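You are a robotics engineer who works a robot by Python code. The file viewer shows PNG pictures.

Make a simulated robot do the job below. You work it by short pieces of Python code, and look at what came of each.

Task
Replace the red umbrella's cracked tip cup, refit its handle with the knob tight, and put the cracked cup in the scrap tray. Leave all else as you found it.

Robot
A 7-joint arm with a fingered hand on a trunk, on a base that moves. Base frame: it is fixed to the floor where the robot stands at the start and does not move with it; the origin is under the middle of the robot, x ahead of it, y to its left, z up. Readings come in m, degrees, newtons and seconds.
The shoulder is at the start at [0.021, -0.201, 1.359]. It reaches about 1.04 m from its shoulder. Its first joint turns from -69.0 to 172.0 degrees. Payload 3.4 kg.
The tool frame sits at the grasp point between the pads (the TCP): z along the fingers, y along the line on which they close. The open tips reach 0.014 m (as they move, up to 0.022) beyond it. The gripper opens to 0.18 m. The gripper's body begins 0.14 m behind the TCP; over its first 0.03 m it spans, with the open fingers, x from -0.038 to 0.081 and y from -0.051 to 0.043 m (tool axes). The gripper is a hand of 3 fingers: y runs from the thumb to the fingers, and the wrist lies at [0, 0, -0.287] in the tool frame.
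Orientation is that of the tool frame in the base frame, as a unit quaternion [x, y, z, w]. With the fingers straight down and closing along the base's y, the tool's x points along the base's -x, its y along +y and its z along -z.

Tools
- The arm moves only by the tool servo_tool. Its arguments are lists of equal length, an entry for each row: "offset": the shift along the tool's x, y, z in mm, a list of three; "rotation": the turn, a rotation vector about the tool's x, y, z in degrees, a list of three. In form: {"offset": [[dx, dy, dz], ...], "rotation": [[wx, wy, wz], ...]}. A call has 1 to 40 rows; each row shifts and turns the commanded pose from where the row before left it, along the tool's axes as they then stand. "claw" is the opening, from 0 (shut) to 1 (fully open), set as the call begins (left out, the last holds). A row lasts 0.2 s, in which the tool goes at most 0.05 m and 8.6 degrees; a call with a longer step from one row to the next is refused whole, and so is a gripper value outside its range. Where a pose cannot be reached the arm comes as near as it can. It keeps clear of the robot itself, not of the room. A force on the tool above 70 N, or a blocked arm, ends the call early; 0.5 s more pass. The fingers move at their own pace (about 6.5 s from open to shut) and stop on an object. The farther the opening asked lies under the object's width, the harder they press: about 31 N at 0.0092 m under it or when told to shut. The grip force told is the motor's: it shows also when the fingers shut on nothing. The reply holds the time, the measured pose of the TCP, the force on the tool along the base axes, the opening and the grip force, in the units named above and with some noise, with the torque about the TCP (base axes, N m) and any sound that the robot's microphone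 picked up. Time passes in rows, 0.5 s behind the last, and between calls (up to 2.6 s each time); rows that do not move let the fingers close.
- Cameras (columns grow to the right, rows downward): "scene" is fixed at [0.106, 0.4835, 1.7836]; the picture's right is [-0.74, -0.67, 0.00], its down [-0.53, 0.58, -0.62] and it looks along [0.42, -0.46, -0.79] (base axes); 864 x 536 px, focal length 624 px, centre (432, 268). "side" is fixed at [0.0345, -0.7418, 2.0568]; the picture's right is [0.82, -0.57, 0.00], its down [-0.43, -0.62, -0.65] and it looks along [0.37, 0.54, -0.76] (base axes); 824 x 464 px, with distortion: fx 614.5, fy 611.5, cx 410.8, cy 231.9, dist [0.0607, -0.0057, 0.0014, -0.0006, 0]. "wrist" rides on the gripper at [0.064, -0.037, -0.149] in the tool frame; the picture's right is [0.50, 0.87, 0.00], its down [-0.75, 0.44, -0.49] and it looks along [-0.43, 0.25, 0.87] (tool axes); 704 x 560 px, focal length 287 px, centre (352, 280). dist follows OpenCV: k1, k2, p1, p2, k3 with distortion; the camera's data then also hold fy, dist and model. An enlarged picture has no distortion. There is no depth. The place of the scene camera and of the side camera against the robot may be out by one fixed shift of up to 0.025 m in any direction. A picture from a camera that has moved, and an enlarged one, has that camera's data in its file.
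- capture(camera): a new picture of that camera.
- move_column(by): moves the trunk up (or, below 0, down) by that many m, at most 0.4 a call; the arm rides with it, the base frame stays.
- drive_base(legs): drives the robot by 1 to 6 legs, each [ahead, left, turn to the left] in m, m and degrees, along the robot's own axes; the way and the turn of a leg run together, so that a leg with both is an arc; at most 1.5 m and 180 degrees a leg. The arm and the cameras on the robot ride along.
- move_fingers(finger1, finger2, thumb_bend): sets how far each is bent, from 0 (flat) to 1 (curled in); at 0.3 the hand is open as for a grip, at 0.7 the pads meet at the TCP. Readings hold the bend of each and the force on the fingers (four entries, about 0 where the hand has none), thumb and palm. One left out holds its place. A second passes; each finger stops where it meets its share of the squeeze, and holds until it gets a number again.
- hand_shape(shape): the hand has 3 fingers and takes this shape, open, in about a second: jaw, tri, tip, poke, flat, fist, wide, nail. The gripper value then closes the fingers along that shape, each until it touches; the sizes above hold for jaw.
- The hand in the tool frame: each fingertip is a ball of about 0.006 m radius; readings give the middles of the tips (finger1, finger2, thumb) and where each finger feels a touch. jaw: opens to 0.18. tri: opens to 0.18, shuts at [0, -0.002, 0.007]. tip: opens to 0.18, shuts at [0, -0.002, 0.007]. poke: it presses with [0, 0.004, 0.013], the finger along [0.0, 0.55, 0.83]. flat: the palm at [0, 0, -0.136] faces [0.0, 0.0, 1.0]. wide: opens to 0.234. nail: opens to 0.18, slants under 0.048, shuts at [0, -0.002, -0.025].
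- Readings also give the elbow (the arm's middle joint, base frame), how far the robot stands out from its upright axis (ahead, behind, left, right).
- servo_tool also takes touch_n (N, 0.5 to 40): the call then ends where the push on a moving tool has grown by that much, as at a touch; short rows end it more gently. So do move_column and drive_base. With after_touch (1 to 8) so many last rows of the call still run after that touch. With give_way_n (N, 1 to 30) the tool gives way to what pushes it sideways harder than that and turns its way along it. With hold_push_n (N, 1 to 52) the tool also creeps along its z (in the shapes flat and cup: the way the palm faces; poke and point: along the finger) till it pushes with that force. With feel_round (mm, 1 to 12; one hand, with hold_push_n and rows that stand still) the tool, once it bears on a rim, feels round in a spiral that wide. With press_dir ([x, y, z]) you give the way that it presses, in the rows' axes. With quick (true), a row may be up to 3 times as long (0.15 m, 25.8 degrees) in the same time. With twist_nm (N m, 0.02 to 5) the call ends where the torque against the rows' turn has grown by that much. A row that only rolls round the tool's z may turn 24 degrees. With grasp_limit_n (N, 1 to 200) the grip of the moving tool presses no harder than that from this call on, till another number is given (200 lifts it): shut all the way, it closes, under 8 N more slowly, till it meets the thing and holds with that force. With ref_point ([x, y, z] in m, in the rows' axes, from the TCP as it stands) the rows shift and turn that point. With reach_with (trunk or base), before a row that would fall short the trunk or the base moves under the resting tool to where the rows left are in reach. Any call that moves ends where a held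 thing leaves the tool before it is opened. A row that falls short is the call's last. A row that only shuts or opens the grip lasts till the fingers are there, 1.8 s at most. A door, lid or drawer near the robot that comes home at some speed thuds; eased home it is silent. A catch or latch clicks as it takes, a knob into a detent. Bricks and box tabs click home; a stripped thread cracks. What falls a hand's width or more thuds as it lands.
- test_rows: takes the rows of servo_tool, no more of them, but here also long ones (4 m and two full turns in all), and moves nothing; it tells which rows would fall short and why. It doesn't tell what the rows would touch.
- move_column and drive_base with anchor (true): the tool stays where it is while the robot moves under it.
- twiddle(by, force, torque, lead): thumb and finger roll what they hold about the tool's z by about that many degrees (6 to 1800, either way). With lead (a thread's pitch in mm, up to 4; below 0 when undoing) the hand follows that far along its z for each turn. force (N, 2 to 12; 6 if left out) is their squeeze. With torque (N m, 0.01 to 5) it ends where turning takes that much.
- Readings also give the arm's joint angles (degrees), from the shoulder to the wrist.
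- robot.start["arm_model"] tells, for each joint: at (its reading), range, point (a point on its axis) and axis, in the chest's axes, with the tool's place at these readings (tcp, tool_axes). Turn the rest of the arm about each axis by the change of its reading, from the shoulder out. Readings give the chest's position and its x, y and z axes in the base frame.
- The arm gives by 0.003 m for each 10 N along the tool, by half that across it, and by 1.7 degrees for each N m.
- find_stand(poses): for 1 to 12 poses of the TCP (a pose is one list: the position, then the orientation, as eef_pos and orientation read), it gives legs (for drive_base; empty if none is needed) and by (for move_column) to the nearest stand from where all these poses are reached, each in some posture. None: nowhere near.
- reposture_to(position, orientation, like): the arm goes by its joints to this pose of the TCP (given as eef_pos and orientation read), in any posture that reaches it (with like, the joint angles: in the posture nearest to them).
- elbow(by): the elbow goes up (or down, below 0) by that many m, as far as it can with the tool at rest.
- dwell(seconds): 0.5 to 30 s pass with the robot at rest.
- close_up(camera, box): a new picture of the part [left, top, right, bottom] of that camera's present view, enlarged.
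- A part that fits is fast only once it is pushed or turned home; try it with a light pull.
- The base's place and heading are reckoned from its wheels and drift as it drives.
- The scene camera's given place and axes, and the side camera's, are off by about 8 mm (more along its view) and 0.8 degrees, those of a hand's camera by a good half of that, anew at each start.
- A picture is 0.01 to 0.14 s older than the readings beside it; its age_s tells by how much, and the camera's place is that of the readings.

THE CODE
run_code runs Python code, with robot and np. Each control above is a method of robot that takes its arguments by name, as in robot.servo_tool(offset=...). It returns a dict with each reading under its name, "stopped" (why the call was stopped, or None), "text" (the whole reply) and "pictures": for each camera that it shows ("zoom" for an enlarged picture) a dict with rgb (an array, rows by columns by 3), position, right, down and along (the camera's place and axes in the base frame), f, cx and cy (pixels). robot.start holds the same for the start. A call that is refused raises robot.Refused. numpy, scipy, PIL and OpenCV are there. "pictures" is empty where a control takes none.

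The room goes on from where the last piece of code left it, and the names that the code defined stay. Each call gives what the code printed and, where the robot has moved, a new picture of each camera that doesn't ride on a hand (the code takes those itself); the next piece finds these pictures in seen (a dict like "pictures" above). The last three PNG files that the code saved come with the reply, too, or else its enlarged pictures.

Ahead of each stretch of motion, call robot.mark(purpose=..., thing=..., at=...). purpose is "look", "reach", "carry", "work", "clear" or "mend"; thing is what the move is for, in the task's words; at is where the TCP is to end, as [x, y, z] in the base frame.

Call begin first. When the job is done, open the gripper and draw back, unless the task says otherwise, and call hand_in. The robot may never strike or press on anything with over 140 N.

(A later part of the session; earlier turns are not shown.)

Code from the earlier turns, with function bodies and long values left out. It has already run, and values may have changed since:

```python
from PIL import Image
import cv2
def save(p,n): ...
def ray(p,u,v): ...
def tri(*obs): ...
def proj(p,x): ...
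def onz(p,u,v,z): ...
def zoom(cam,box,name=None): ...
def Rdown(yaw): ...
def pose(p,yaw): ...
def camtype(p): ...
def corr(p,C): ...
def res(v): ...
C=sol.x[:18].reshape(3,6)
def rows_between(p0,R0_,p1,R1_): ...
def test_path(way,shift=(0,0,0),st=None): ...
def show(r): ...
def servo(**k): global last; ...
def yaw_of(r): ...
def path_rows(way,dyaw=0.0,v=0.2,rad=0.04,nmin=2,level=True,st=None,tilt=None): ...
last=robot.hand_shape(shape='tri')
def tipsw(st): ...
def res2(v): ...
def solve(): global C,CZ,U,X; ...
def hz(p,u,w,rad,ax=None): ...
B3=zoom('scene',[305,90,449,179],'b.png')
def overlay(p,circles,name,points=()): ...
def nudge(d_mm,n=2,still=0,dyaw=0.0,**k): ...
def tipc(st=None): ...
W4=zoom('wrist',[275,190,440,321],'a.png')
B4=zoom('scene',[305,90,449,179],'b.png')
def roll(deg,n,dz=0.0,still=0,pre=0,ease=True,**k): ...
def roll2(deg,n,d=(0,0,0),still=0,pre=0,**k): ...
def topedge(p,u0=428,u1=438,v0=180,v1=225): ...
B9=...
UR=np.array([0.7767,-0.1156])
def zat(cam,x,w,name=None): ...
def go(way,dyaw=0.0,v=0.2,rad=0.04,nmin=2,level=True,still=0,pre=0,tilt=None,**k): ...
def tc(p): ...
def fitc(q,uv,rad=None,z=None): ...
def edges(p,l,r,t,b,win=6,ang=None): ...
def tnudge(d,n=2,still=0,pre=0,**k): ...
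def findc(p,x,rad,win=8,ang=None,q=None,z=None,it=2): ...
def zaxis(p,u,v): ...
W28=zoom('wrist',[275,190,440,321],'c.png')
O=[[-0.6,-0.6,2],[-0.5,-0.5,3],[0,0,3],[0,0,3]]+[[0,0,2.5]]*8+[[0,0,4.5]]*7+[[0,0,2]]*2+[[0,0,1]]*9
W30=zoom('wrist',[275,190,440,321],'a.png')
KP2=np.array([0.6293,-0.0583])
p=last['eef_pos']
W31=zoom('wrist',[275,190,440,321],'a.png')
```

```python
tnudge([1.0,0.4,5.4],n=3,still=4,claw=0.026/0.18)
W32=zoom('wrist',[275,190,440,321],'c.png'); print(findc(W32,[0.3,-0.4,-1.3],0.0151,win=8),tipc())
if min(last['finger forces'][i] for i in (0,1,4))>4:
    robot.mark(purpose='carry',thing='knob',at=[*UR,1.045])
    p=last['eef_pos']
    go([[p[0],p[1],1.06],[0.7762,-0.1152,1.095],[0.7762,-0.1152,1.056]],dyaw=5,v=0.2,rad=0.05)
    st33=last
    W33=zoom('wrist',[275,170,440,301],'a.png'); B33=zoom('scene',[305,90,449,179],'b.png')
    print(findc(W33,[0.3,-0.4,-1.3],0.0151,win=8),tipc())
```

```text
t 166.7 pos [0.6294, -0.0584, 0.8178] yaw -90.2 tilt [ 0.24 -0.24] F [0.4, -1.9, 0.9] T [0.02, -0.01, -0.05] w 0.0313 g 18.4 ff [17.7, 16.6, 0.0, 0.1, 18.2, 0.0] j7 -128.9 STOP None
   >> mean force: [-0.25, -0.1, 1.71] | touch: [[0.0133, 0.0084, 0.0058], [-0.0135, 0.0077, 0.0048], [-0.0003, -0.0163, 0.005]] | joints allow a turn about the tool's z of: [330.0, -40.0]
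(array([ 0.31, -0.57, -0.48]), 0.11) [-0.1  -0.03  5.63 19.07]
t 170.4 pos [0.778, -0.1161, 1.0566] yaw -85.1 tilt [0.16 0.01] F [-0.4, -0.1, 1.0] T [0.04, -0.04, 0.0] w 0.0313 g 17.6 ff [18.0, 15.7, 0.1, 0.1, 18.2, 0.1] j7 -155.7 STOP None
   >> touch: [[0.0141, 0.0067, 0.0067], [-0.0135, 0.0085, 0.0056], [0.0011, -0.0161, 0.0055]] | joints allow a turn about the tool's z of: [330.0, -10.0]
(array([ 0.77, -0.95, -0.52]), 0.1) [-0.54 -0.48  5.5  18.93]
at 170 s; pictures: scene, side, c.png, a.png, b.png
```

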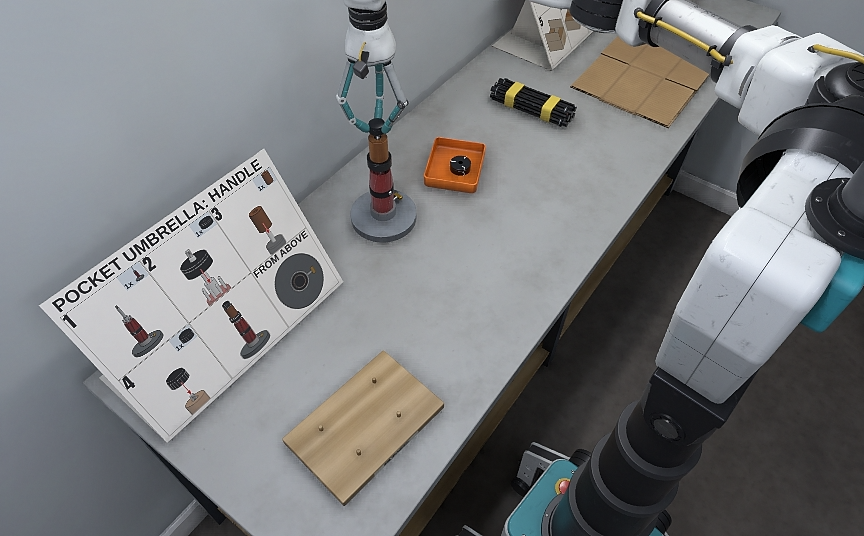

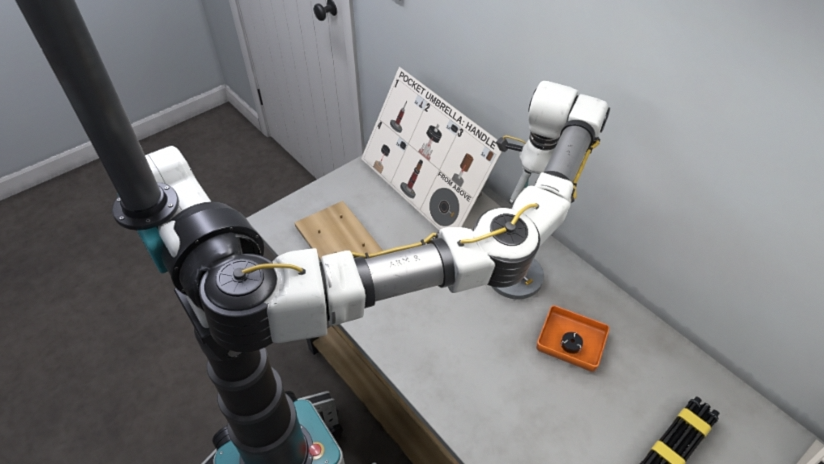

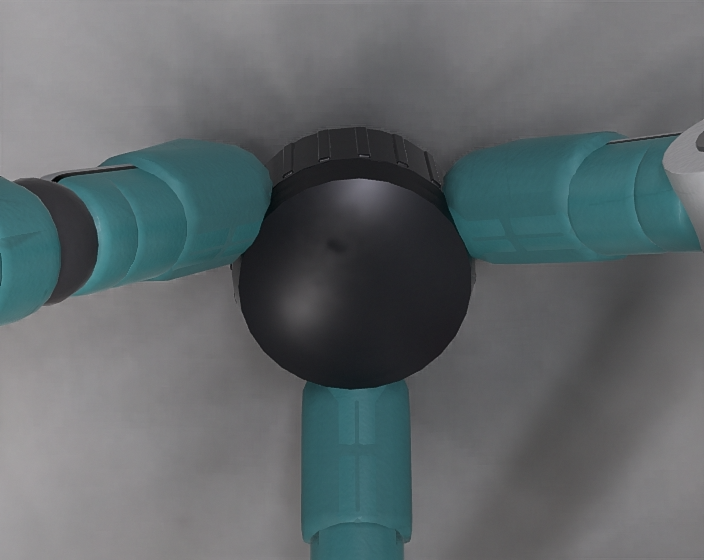

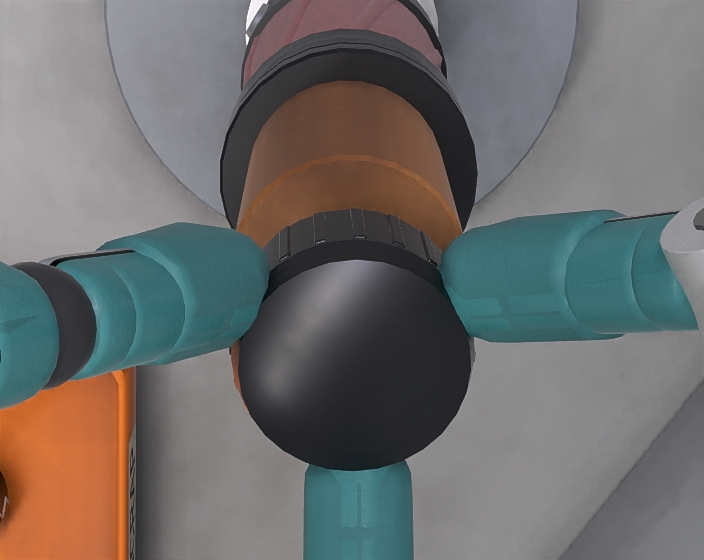

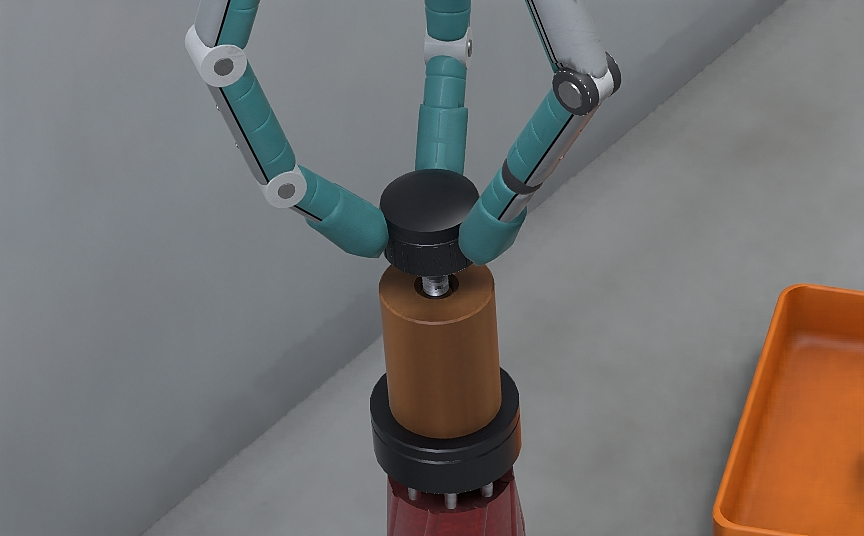

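```python
q=tc(W33)
print('cup',fitc(q,[(220,182),(477,182),(350,49.5),(229,135),(468,135)],rad=0.0239), fitc(q,[(220,182),(477,182),(350,49.5)],z=0.080))
print('handle top near',onz(q,354,155,0.0325)*1000-18*np.array([0.866,-0.5,0]))
print('knob bottom near',onz(q,355,208.5,0.0155)*1000-16*np.array([0.866,-0.5,0]), 'ref',onz(tc(W4),355,131,0.0145)*1000-16*np.array([0.866,-0.5,0]),'ref handle',onz(tc(W4),352,114,0.0150)*1000-18*np.array([0.866,-0.5,0]))
print('scene',onz(corr(B33,C),430,201,1.057),'ref',onz(corr(B9,C),432.5,220.5,1.049),onz(corr(B4,C),433,241,1.0409))
```

```text
cup (array([ 0.82, -0.57, 80.44]), 0.19) (array([ 0.96, -0.65, 23.95]), 0.0)
handle top near [ 1.5693 -0.9433 32.5   ]
knob bottom near [ 1.1538 -0.8478 15.5   ] ref [ 0.4911 -0.4762 14.5   ] ref handle [ 0.4343 -0.9212 15.    ]
scene [ 0.7744 -0.1133  1.057 ] ref [ 0.7747 -0.1139  1.049 ] [ 0.7751 -0.1138  1.0409]
at 170 s; pictures: none, as the robot has not moved
```

```python
O=[[0,0.15,2]]*2+[[0,0,1]]*11
servo(offset=O,rotation=[[0,0,0]]*len(O),touch_n=3)
W34=zoom('wrist',[275,190,440,321],'a.png'); B34=zoom('scene',[305,90,449,179],'b.png')
print(findc(W34,[0.3,-0.4,-1.3],0.0151,win=8),tipc(),topedge(B34,v0=165))
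```

```text
t 172.8 pos [0.7785, -0.115, 1.046] yaw -85.2 tilt [0.16 0.17] F [2.0, 0.5, -0.2] T [0.03, -0.04, -0.04] w 0.0308 g 15.9 ff [15.6, 14.6, 0.0, 0.1, 14.1, 0.0] j7 -155.6 STOP stopped in row 10: the force on the tool changed by as much as was asked; the commanded pose now lies on the row's line, as far along as the tool got
   >> touch: [[0.0134, 0.0072, 0.0061], [-0.0134, 0.0067, 0.0046], [-0.0004, -0.0173, 0.0058]] | joints allow a turn about the tool's z of: [330.0, -10.0] | stopped in row 10: the force on the tool changed by as much as was asked; the commanded pose now lies on the row's line, as far along as the tool got
(array([ 0.87, -0.67, -1.61]), 0.19) [-0.56 -1.26  5.77 19.35] 195.8933014354067
at 173 s; pictures: scene, side, a.png, b.png
```

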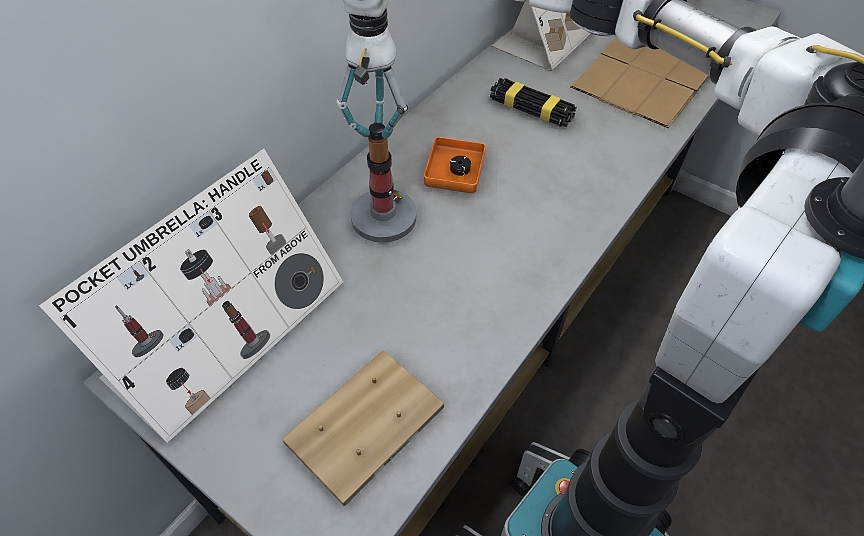

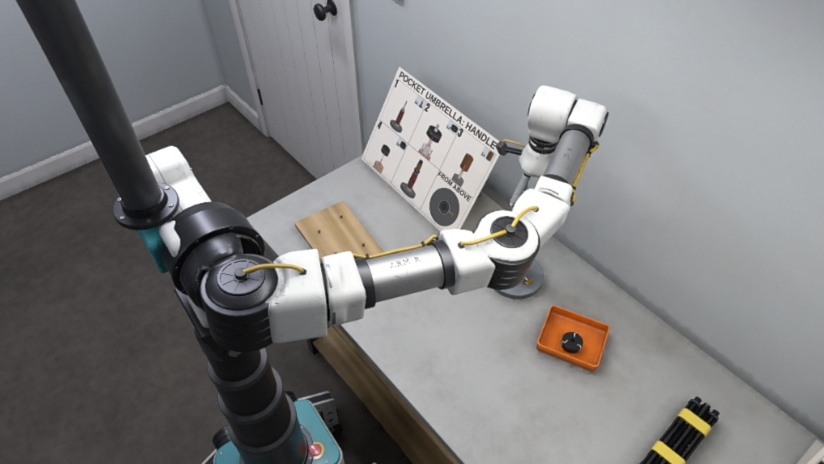

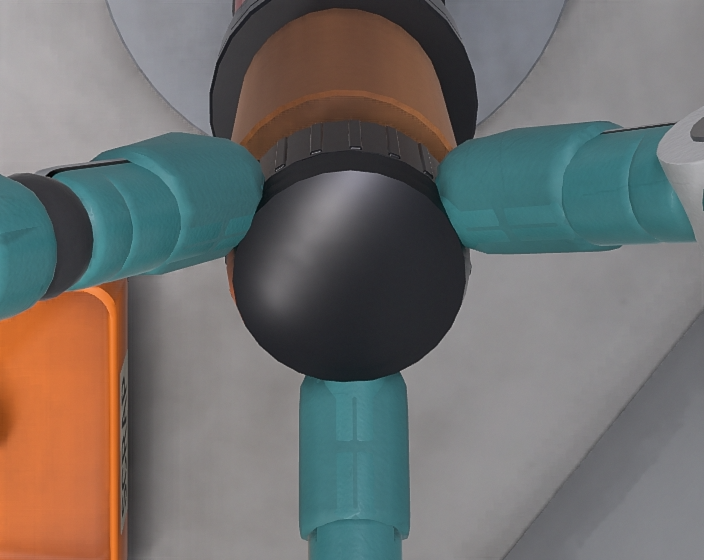

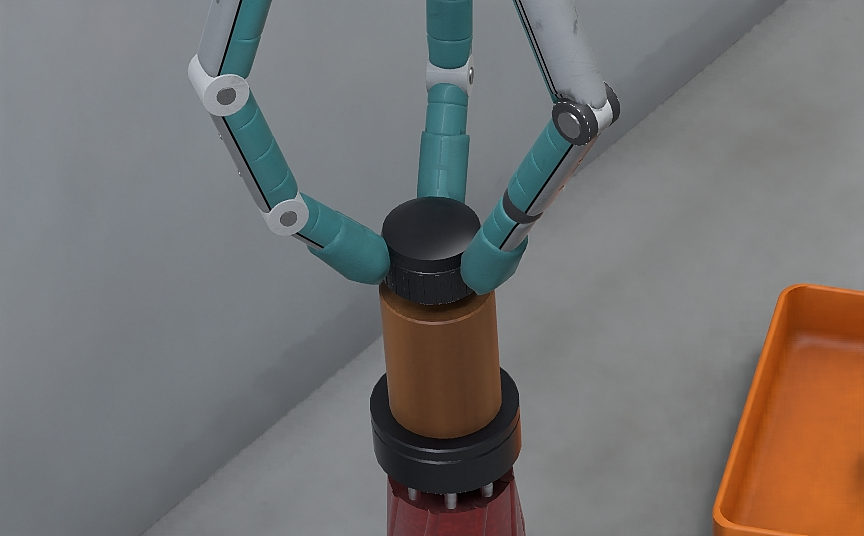

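```python
robot.mark(purpose='work',thing='knob',at=[*UR,1.039])
def stroke(deg,n,dz=0.0,pre_d=(0,0,0),pre=2,still=0,**k):
    """deg>0 anticlockwise from above; dz up in mm; pre_d a base-frame shift in mm made in the first rows"""
    t=np.linspace(0,1,n+1); e=0.6*t+0.4*(3*t**2-2*t**3); de=np.diff(e); Z=[[0,0,0]]
    P=[Rdown(yaw_of(last)).inv().apply(np.array(pre_d,float)/pre)]*pre if pre else []
    return servo(offset=P+[[0,0,-dz*x] for x in de]+Z*still,rotation=Z*pre+[[0,0,-deg*x] for x in de]+Z*still,**k)
stroke(-310,20,dz=-1.08,pre_d=(0,0,-1.5),still=3,twist_nm=0.15)
B35=zoom('scene',[305,90,449,179],'c.png'); print(tipc(),topedge(B35,v0=165))
if not last['stopped']:
    tnudge([0,0,-3.0],n=3,still=3)
    B36=zoom('scene',[305,90,449,179],'b.png'); print(tipc(),topedge(B36,v0=165))
W36=zoom('wrist',[275,190,440,321],'a.png'); print(findc(W36,[0.3,-0.4,-1.3],0.0151,win=10))
```

```text
t 177.9 pos [0.7779, -0.1136, 1.0446] yaw -34.7 tilt [ 0.11 -0.03] F [0.3, 1.1, 2.1] T [0.0, 0.06, 0.01] w 0.0313 g 18.0 ff [17.2, 15.9, 0.0, 0.0, 17.7, 0.1] j7 153.0 STOP None
   >> mean force: [2.14, 0.82, 3.03] | touch: [[0.0135, 0.0066, 0.0056], [-0.0133, 0.0063, 0.0052], [0.0009, -0.0171, 0.0058]] | joints allow a turn about the tool's z of: [20.0, -320.0]
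[-0.01 -2.09  6.2  18.51] 198.95322245322245
t 179.2 pos [0.7777, -0.1136, 1.045] yaw -34.9 tilt [0.03 0.11] F [3.3, 0.7, -2.5] T [0.04, -0.02, 0.06] w 0.031 g 17.4 ff [16.7, 15.9, 0.0, 0.0, 17.4, 0.1] j7 153.2 STOP None
   >> mean force: [3.09, 0.34, -1.08] | touch: [[0.014, 0.0056, 0.0054], [-0.0133, 0.0061, 0.005], [0.0008, -0.0172, 0.006]] | joints allow a turn about the tool's z of: [20.0, -320.0]
[-0.01 -2.09  6.2  18.51] 198.9201815269621
(array([ 0.55, -1.9 , -0.74]), 0.16)
at 179 s; pictures: scene, side, c.png, b.png, a.png
```

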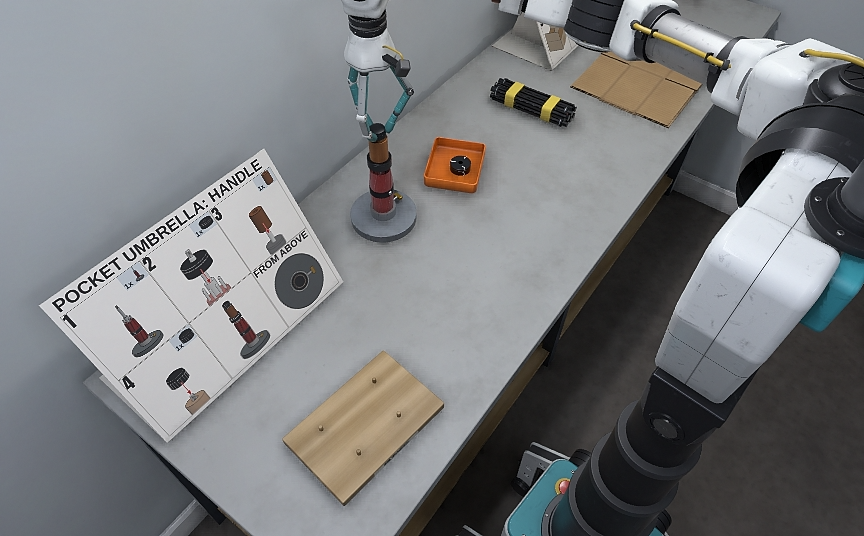

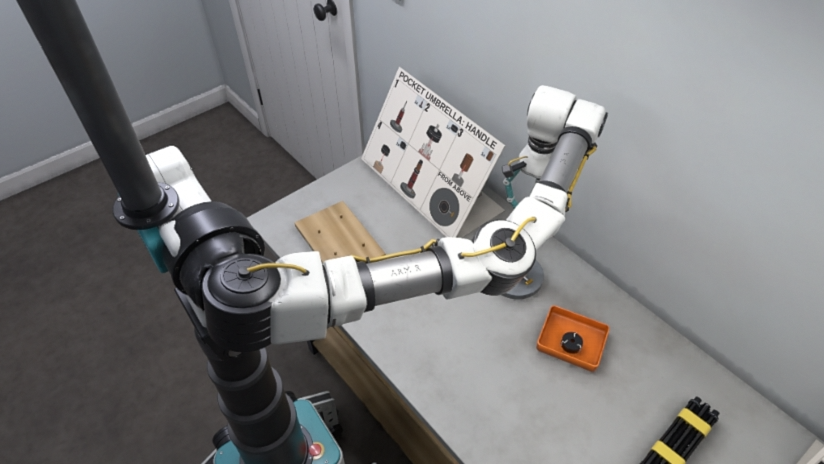

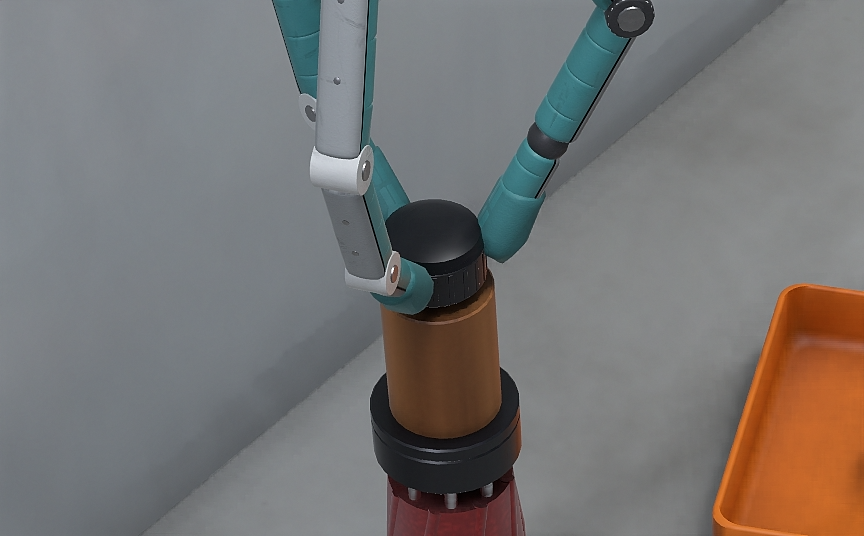

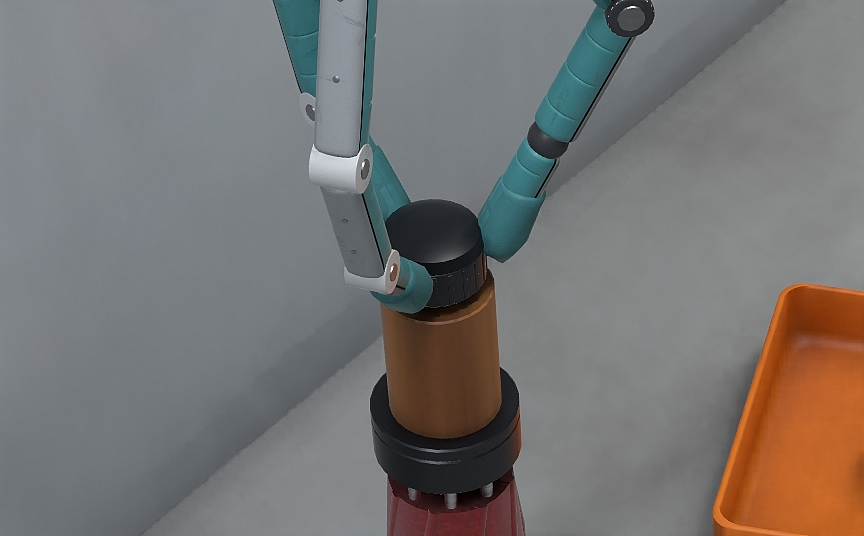

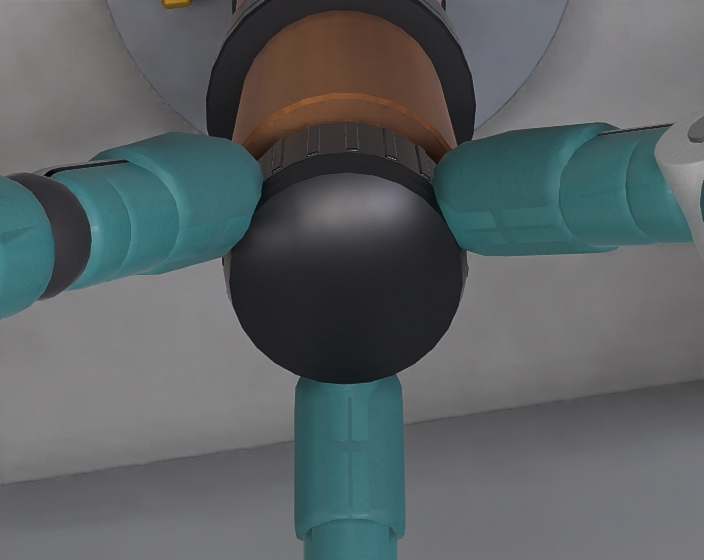

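```python
def knob_off():
    W=zoom('wrist',[275,190,440,321],'a.png'); c=findc(W,[0.3,-0.4,-1.3],0.0151,win=10); return c
def regrip_shift():
    c,e=knob_off(); print('knob in tool',c,e)
    d=np.array([c[0]-0.2,c[1]+0.3,0.0]) if e<0.25 else np.zeros(3)
    d=np.clip(d,-1.2,1.2)*0.7
    return Rdown(yaw_of(last)).apply(d)
for i in range(3):
    stroke(310,16,dz=-2.0 if i==0 else 0,pre_d=(-0.7,-1.0,0) if i==0 else (0,0,0),claw=0.040/0.18)
    d=regrip_shift()
    stroke(-310,16 if i<2 else 20,dz=-1.08,pre_d=d,pre=4,still=2,claw=0.0255/0.18,twist_nm=0.15)
    B37=zoom('scene',[305,90,449,179],'b.png'); print(tipc(),topedge(B37,v0=175))
    if last['stopped'] or topedge(B37,v0=175)>206.2: break
print(knob_off())
```

```text
t 184.1 pos [0.7788, -0.1175, 1.0438] yaw -85.1 tilt [-0.25  0.23] F [0.3, -0.1, 0.3] T [-0.02, 0.0, 0.03] w 0.0401 g 0.1 ff [0.0, 0.0, 0.1, 0.0, 0.0, 0.0] j7 -156.2 STOP None
   >> joints allow a turn about the tool's z of: [330.0, -10.0]
knob in tool [ 1.72 -0.39 -0.98] 0.04
t 189.2 pos [0.777, -0.1144, 1.042] yaw -34.8 tilt [0.03 0.11] F [0.9, -1.3, -0.2] T [-0.06, 0.01, 0.02] w 0.0291 g 12.9 ff [11.0, 12.7, 0.0, 0.0, 13.1, 0.0] j7 153.4 STOP None
   >> mean force: [-0.04, -1.94, 0.22] | touch: [[0.0129, 0.008, 0.0058], [-0.0152, 0.0075, 0.0065], [-0.0016, -0.0158, 0.0057]] | joints allow a turn about the tool's z of: [20.0, -320.0]
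[-0.06  0.1   6.5  19.5 ] 201.66388140161726
t 194.3 pos [0.777, -0.1161, 1.0429] yaw -85.0 tilt [-0.16 -0.01] F [-0.5, -0.5, -0.3] T [-0.03, -0.03, 0.0] w 0.0412 g 0.0 ff [0.1, 0.0, 0.0, 0.0, 0.1, 0.0] j7 -155.7 STOP None
   >> joints allow a turn about the tool's z of: [330.0, -10.0]
knob in tool [ 0.13  0.51 -0.82] 0.05
t 199.6 pos [0.7764, -0.1168, 1.0405] yaw -34.9 tilt [-0.03 -0.11] F [-2.0, -1.8, 0.2] T [0.04, -0.03, 0.04] w 0.0309 g 18.4 ff [16.8, 17.5, 0.0, 0.0, 15.7, 0.0] j7 153.4 STOP None
   >> mean force: [-1.52, -2.03, 0.12] | touch: [[0.0131, 0.008, 0.0057], [-0.014, 0.008, 0.0068], [-0.0006, -0.0154, 0.0045]] | joints allow a turn about the tool's z of: [20.0, -320.0]
[-0.7   1.11  5.53 18.33] 204.48097686375323
t 204.6 pos [0.7755, -0.1147, 1.0413] yaw -84.9 tilt [-0.08 -0.08] F [0.3, -0.1, -0.5] T [0.0, 0.0, -0.04] w 0.0408 g 0.0 ff [0.0, 0.0, 0.1, 0.0, 0.0, 0.0] j7 -155.7 STOP None
   >> joints allow a turn about the tool's z of: [330.0, -10.0]
knob in tool [-0.05  0.82 -1.08] 0.04
t 210.5 pos [0.7764, -0.1155, 1.0396] yaw -35.2 tilt [-0.29  0.21] F [-1.9, -0.9, 0.1] T [0.0, 0.02, 0.03] w 0.0292 g 11.6 ff [9.9, 11.2, 0.0, 0.0, 12.5, 0.1] j7 153.1 STOP None
   >> mean force: [-2.31, -0.98, -0.04] | touch: [[0.0137, 0.0073, 0.0067], [-0.0139, 0.0068, 0.007], [-0.0006, -0.0156, 0.0057]] | joints allow a turn about the tool's z of: [20.0, -320.0]
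[-0.8  -0.83  6.77 19.19] 207.11629559450498
(array([-0.16, -0.71, -2.2 ]), 0.05)
at 211 s; pictures: scene, side, b.png, a.png
```

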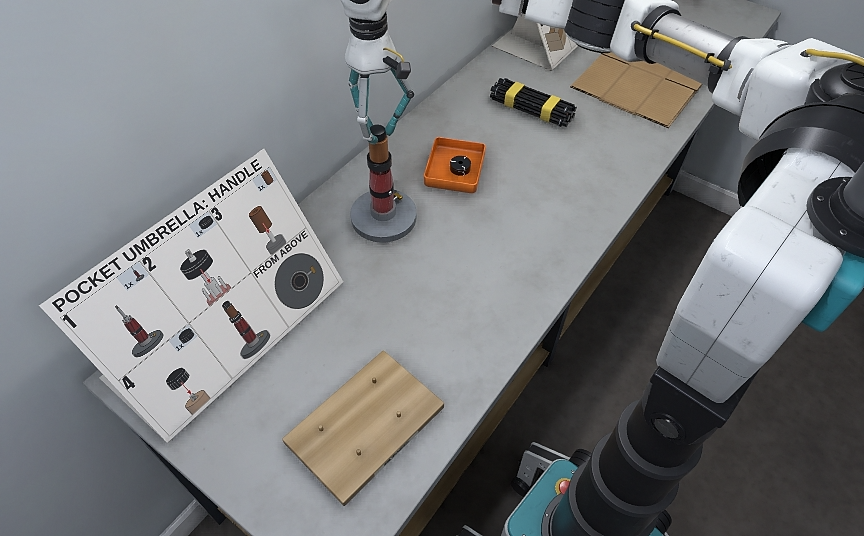

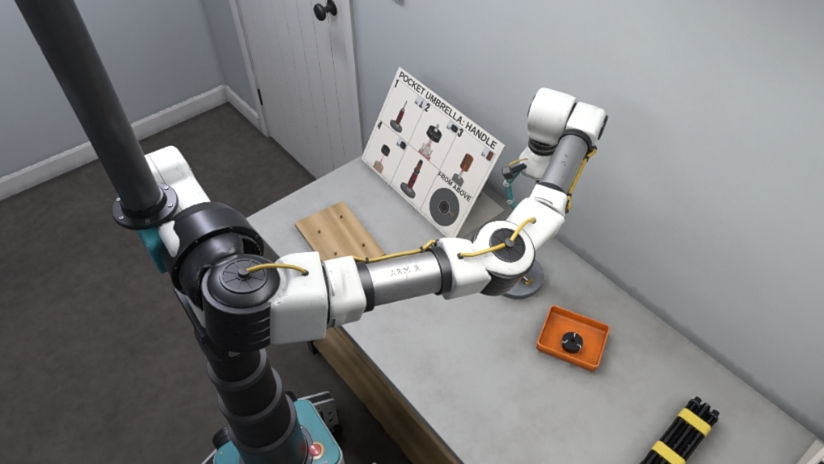

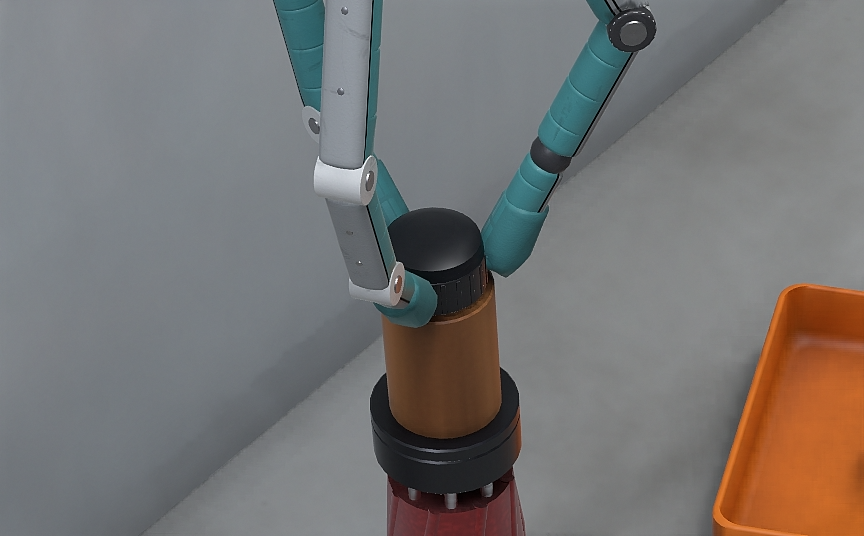

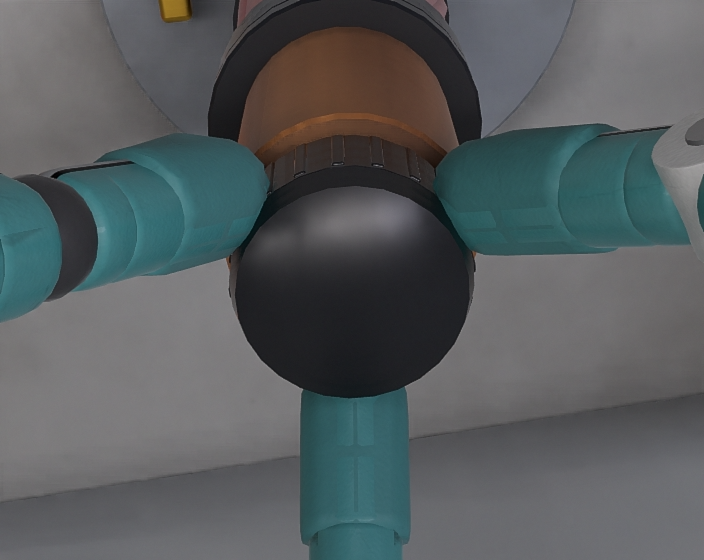

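```python
stroke(310,16,dz=0.4,pre_d=(-0.4,-0.2,0),claw=0.040/0.18)
print(knob_off())
angs=[10,16,20,20,20,20,20,18,14,10,8,6]+[4]*24
O=[[0,0,0]]*4+[[0,0,a*1.25/360] for a in angs]; W=[[0,0,0]]*4+[[0,0,a] for a in angs]
y0=yaw_of(last)
servo(offset=O,rotation=W,claw=0.023/0.18,twist_nm=0.14)
print('turned',(y0-yaw_of(last))%360)
B38=zoom('scene',[305,90,449,179],'b.png'); print(tipc(),topedge(B38,v0=175)); print(knob_off())
W38=zoom('wrist',[275,190,440,321]); st38=last
B38b=zoom('scene',[320,115,450,250],'c.png')
```

```text
t 215.6 pos [0.778, -0.1152, 1.0393] yaw -85.1 tilt [-0.17  0.15] F [0.5, 0.6, 0.1] T [0.0, 0.04, 0.0] w 0.0383 g 0.1 ff [0.1, 0.1, 0.0, 0.1, 0.0, 0.1] j7 -156.3 STOP None
   >> joints allow a turn about the tool's z of: [330.0, -10.0]
(array([ 0.41, -1.45, -2.17]), 0.05)
t 224.6 pos [0.7779, -0.1168, 1.0378] yaw 31.2 tilt [-0.22 -0.06] F [-1.8, -1.8, -1.1] T [0.0, 0.02, 0.05] w 0.0288 g 19.1 ff [18.0, 16.0, 0.0, 0.0, 16.8, 0.0] j7 87.2 STOP stopped in row 33: the torque grew by the amount asked; the commanded pose is now the measured one
   >> touch: [[0.0139, 0.0096, 0.0061], [-0.0126, 0.0094, 0.0073], [-0.0001, -0.0155, 0.0062]] | joints allow a turn about the tool's z of: [80.0, -250.0] | stopped in row 33: the torque grew by the amount asked; the commanded pose is now the measured one
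turned 243.7303980336806
[ 0.69  0.53  6.3  19.43] 209.24900714853058
(array([ 0.95,  0.05, -3.23]), 0.09)
at 225 s; pictures: scene, side, b.png, a.png, c.png
```

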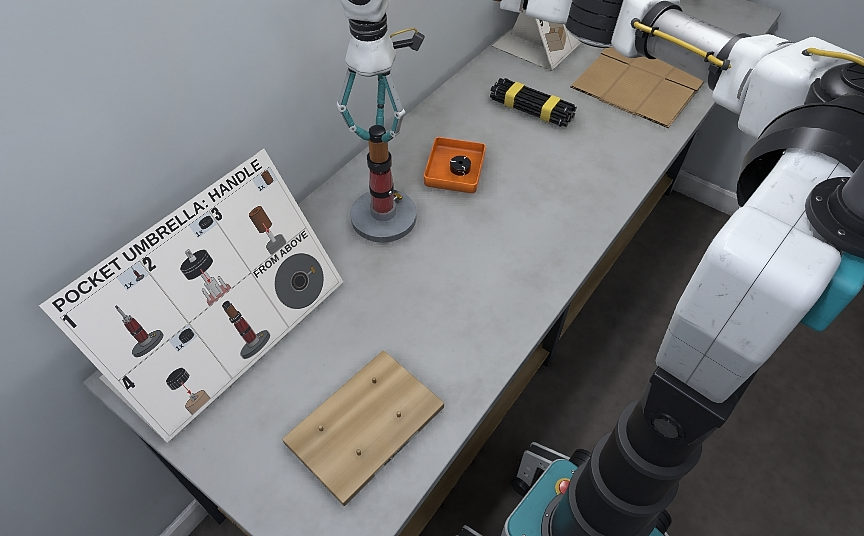

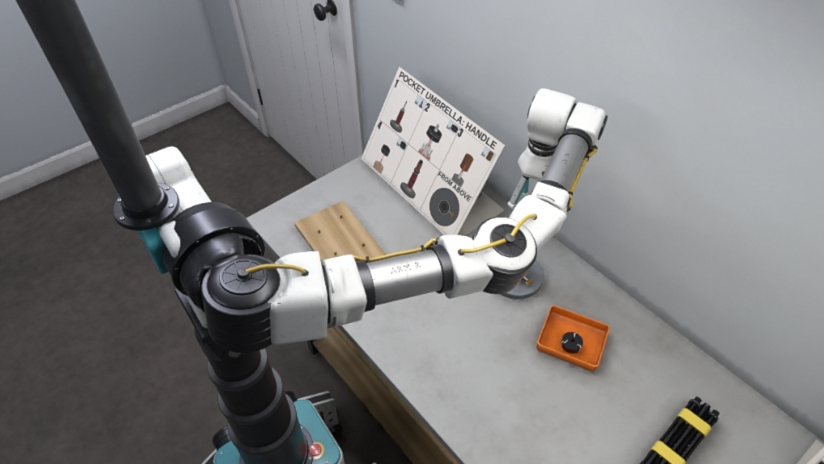

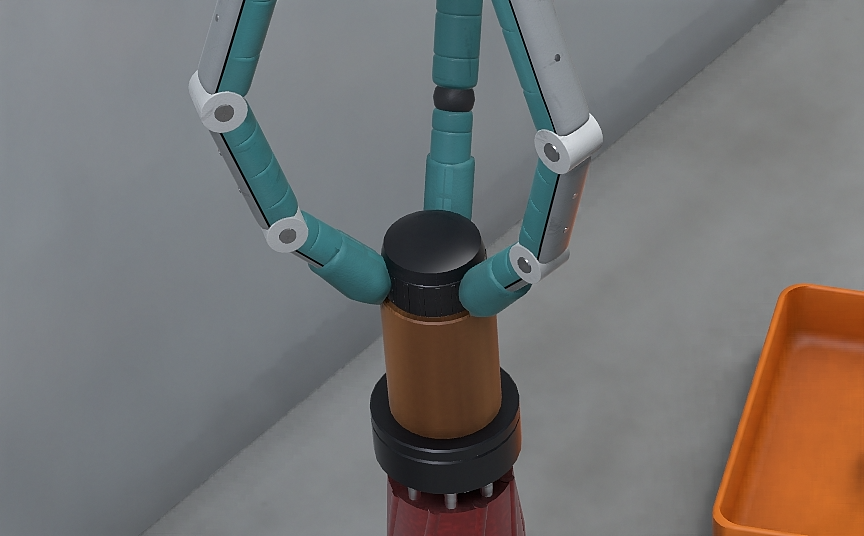

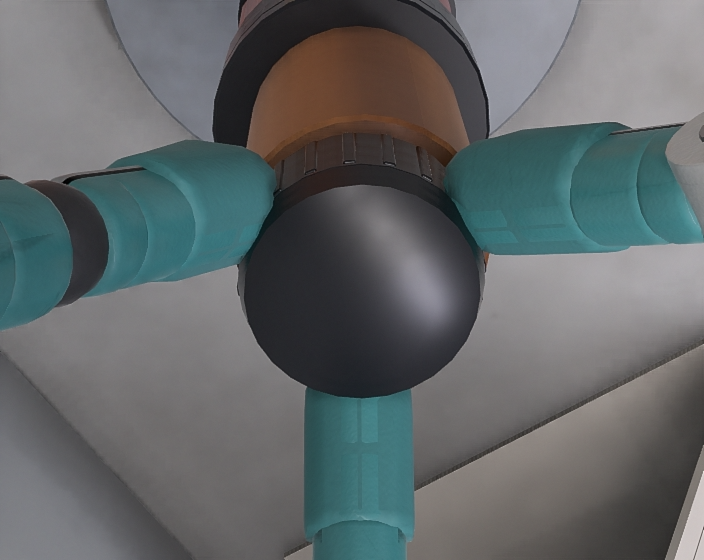

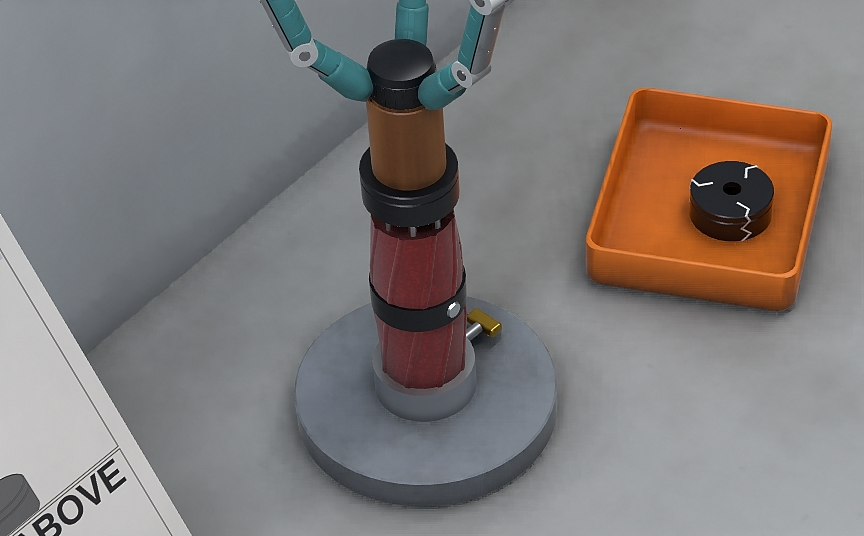

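```python
servo(offset=[[0,0,0]]*7,rotation=[[0,0,1.0]]*5+[[0,0,0]]*2,twist_nm=0.17)
B39=zoom('scene',[305,90,449,179],'b.png'); print(tipc(),topedge(B39,v0=175))
W39=zoom('wrist',[275,190,440,321],'a.png')
def strip(b): return np.clip(cv2.resize(b['rgb'][270:330,380:490],None,fx=6,fy=4,interpolation=cv2.INTER_CUBIC).astype(float)*3,0,255).astype(np.uint8)
Image.fromarray(np.vstack([strip(B38),strip(B39)])).save('c.png')
```

```text
t 226.0 pos [0.7776, -0.1169, 1.0377] yaw 26.5 tilt [-0.11 -0.03] F [0.5, -1.4, 0.5] T [0.02, 0.01, 0.17] w 0.0288 g 18.8 ff [18.1, 16.5, 0.0, 0.0, 17.0, 0.0] j7 92.1 STOP None
   >> mean force: [1.66, -2.74, 0.55] | touch: [[0.0139, 0.0081, 0.0052], [-0.0129, 0.009, 0.0072], [-0.0004, -0.0155, 0.0057]] | joints allow a turn about the tool's z of: [80.0, -260.0]
[ 0.69  0.53  6.3  19.43] 209.43258426966293
at 226 s; pictures: scene, side, b.png, a.png, c.png
```

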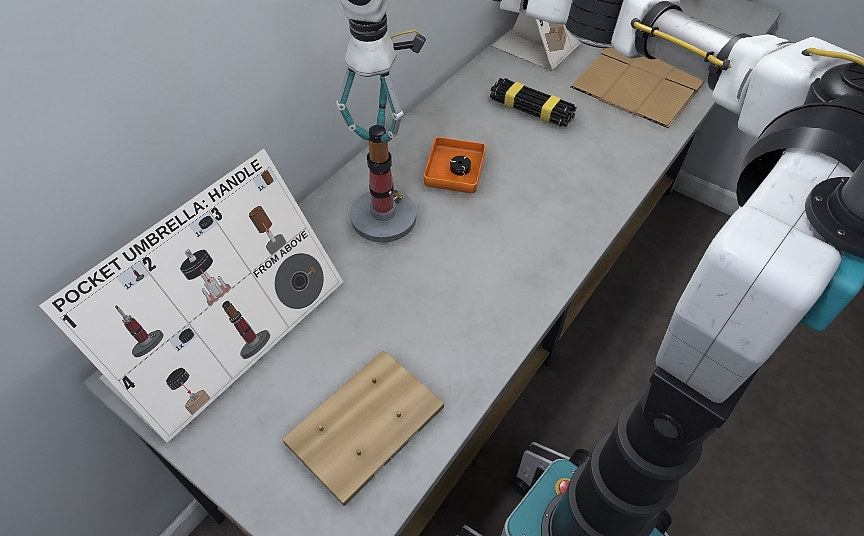

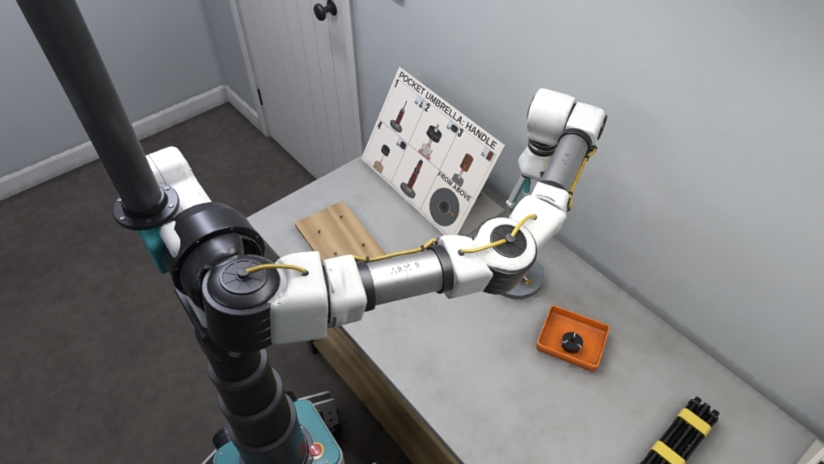

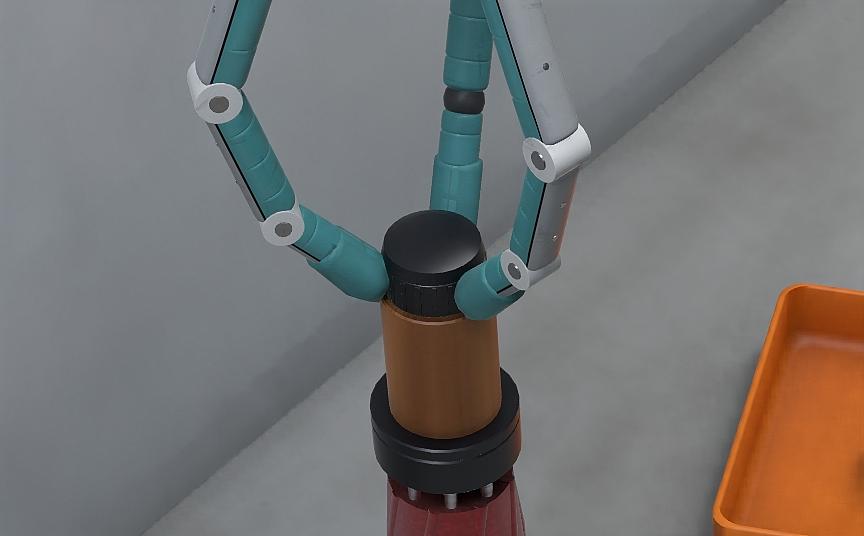

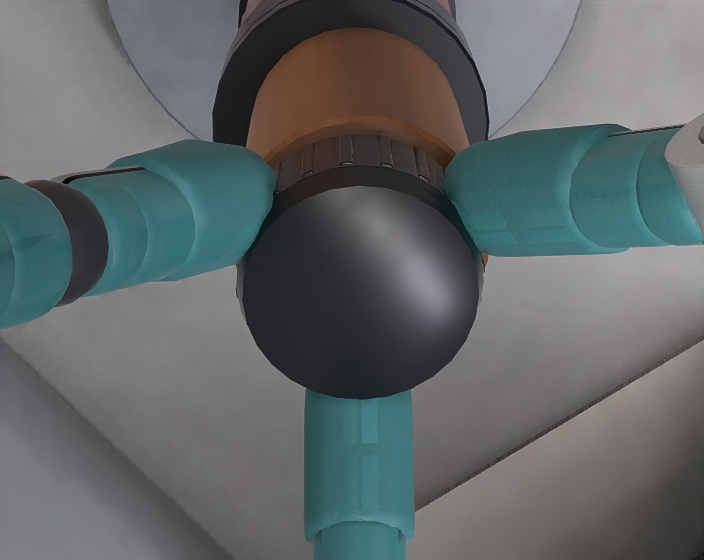

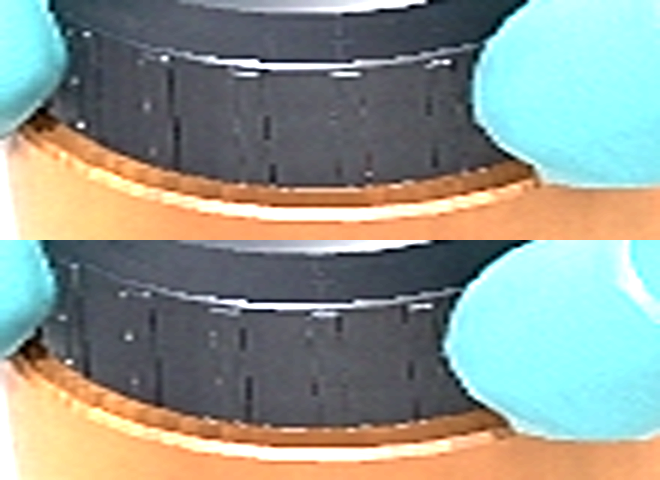

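```python
servo(offset=[[0,0,0]]*8,rotation=[[0,0,1.0]]*6+[[0,0,0]]*2,twist_nm=0.10)
B40=zoom('scene',[305,90,449,179],'b.png'); print(tipc(),topedge(B40,v0=175))
B40b=zoom('scene',[320,115,450,250],'a.png')
Image.fromarray(np.vstack([strip(B38),strip(B39),strip(B40)])).save('c.png')
```

```text
t 227.7 pos [0.7777, -0.1169, 1.0377] yaw 20.6 tilt [-0.09 -0.13] F [-0.6, -1.4, -0.3] T [0.01, 0.0, 0.23] w 0.0284 g 17.8 ff [18.6, 16.1, 0.0, 0.1, 15.9, 0.0] j7 98.0 STOP None
   >> mean force: [-0.18, -2.1, -0.24] | touch: [[0.0144, 0.0089, 0.0062], [-0.0128, 0.009, 0.0064], [0.0006, -0.0147, 0.0057]] | joints allow a turn about the tool's z of: [70.0, -270.0]
[ 0.89  0.41  5.9  19.32] 209.54473386183466
at 228 s; pictures: scene, side, b.png, a.png, c.png
```

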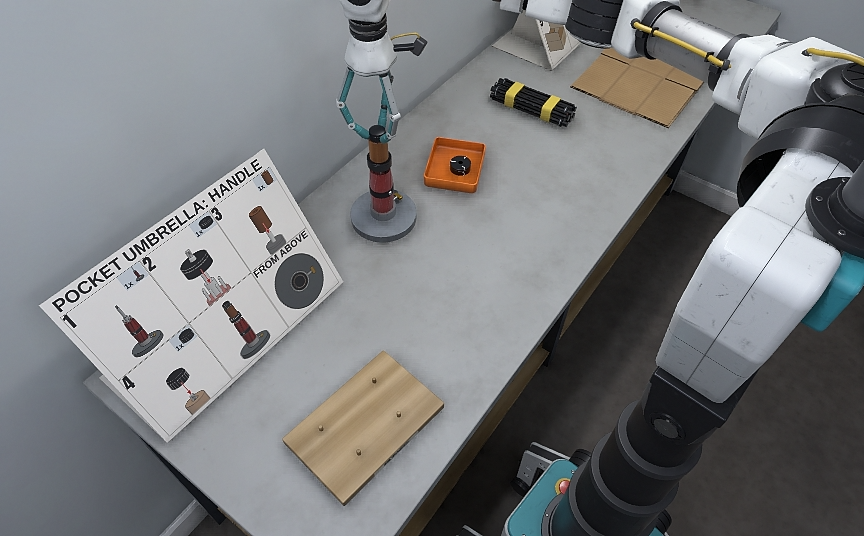

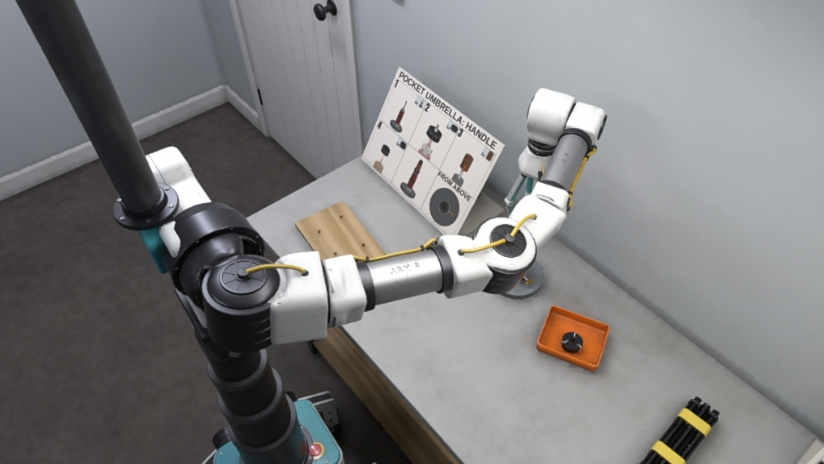

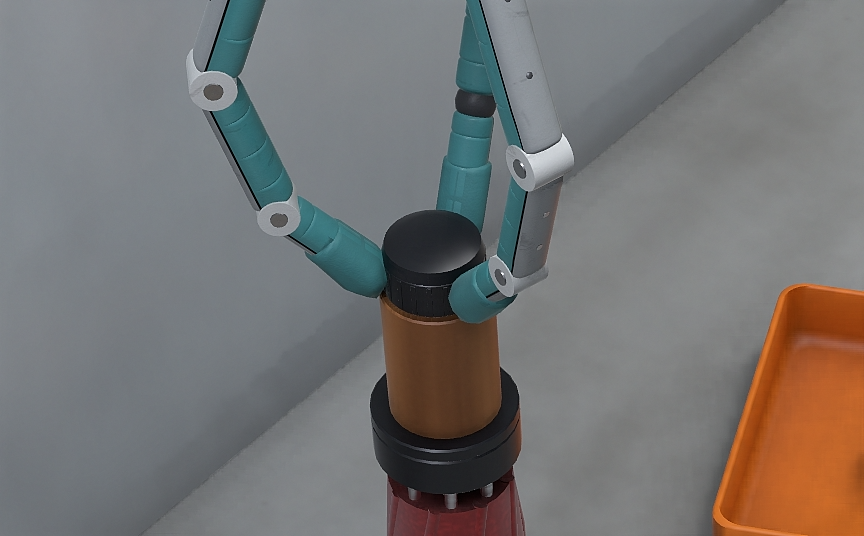

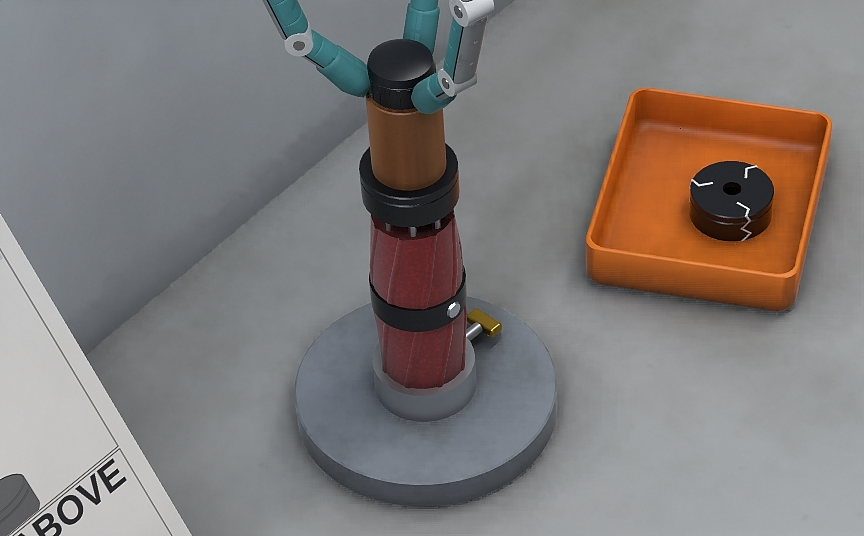

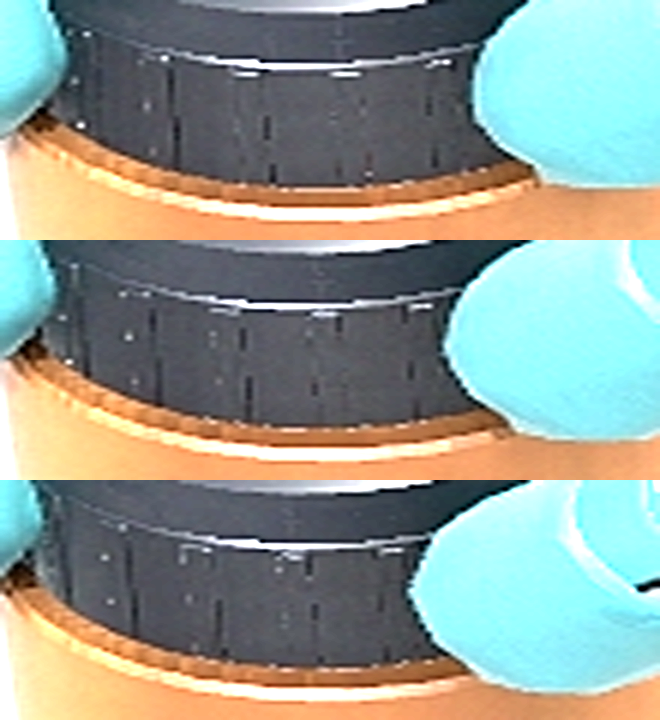

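```python
robot.mark(purpose='clear',thing='knob',at=[0.56,-0.28,1.14])
p=last['eef_pos']
go([[p[0],p[1],1.13],[0.56,-0.28,1.14]],v=0.13,rad=0.04,pre=3,claw=1.0)
E1=zoom('scene',[320,115,450,250],'a.png'); E2=zoom('scene',[305,90,449,179],'b.png'); print(topedge(E2,v0=175),topedge(B3,v0=175))
now=robot.capture(camera='scene')['pictures']['scene']['rgb'].astype(float); was=robot.start['pictures']['scene']['rgb'].astype(float)
Image.fromarray(np.clip(np.abs(now-was)*3,0,255).astype(np.uint8)).save('c.png')
```

```text
t 235.2 pos [0.5574, -0.2765, 1.1394] yaw 20.1 tilt [ 0.02 -0.11] F [-0.3, -0.6, 0.5] T [0.01, 0.01, 0.04] w 0.18 g 0.1 ff [0.0, 0.0, 0.0, 0.1, 0.0, 0.0] j7 111.5 STOP None
   >> joints allow a turn about the tool's z of: [60.0, -280.0]
209.00465707027942 209.10620652755483
at 235 s; pictures: scene, side, a.png, b.png, c.png
```

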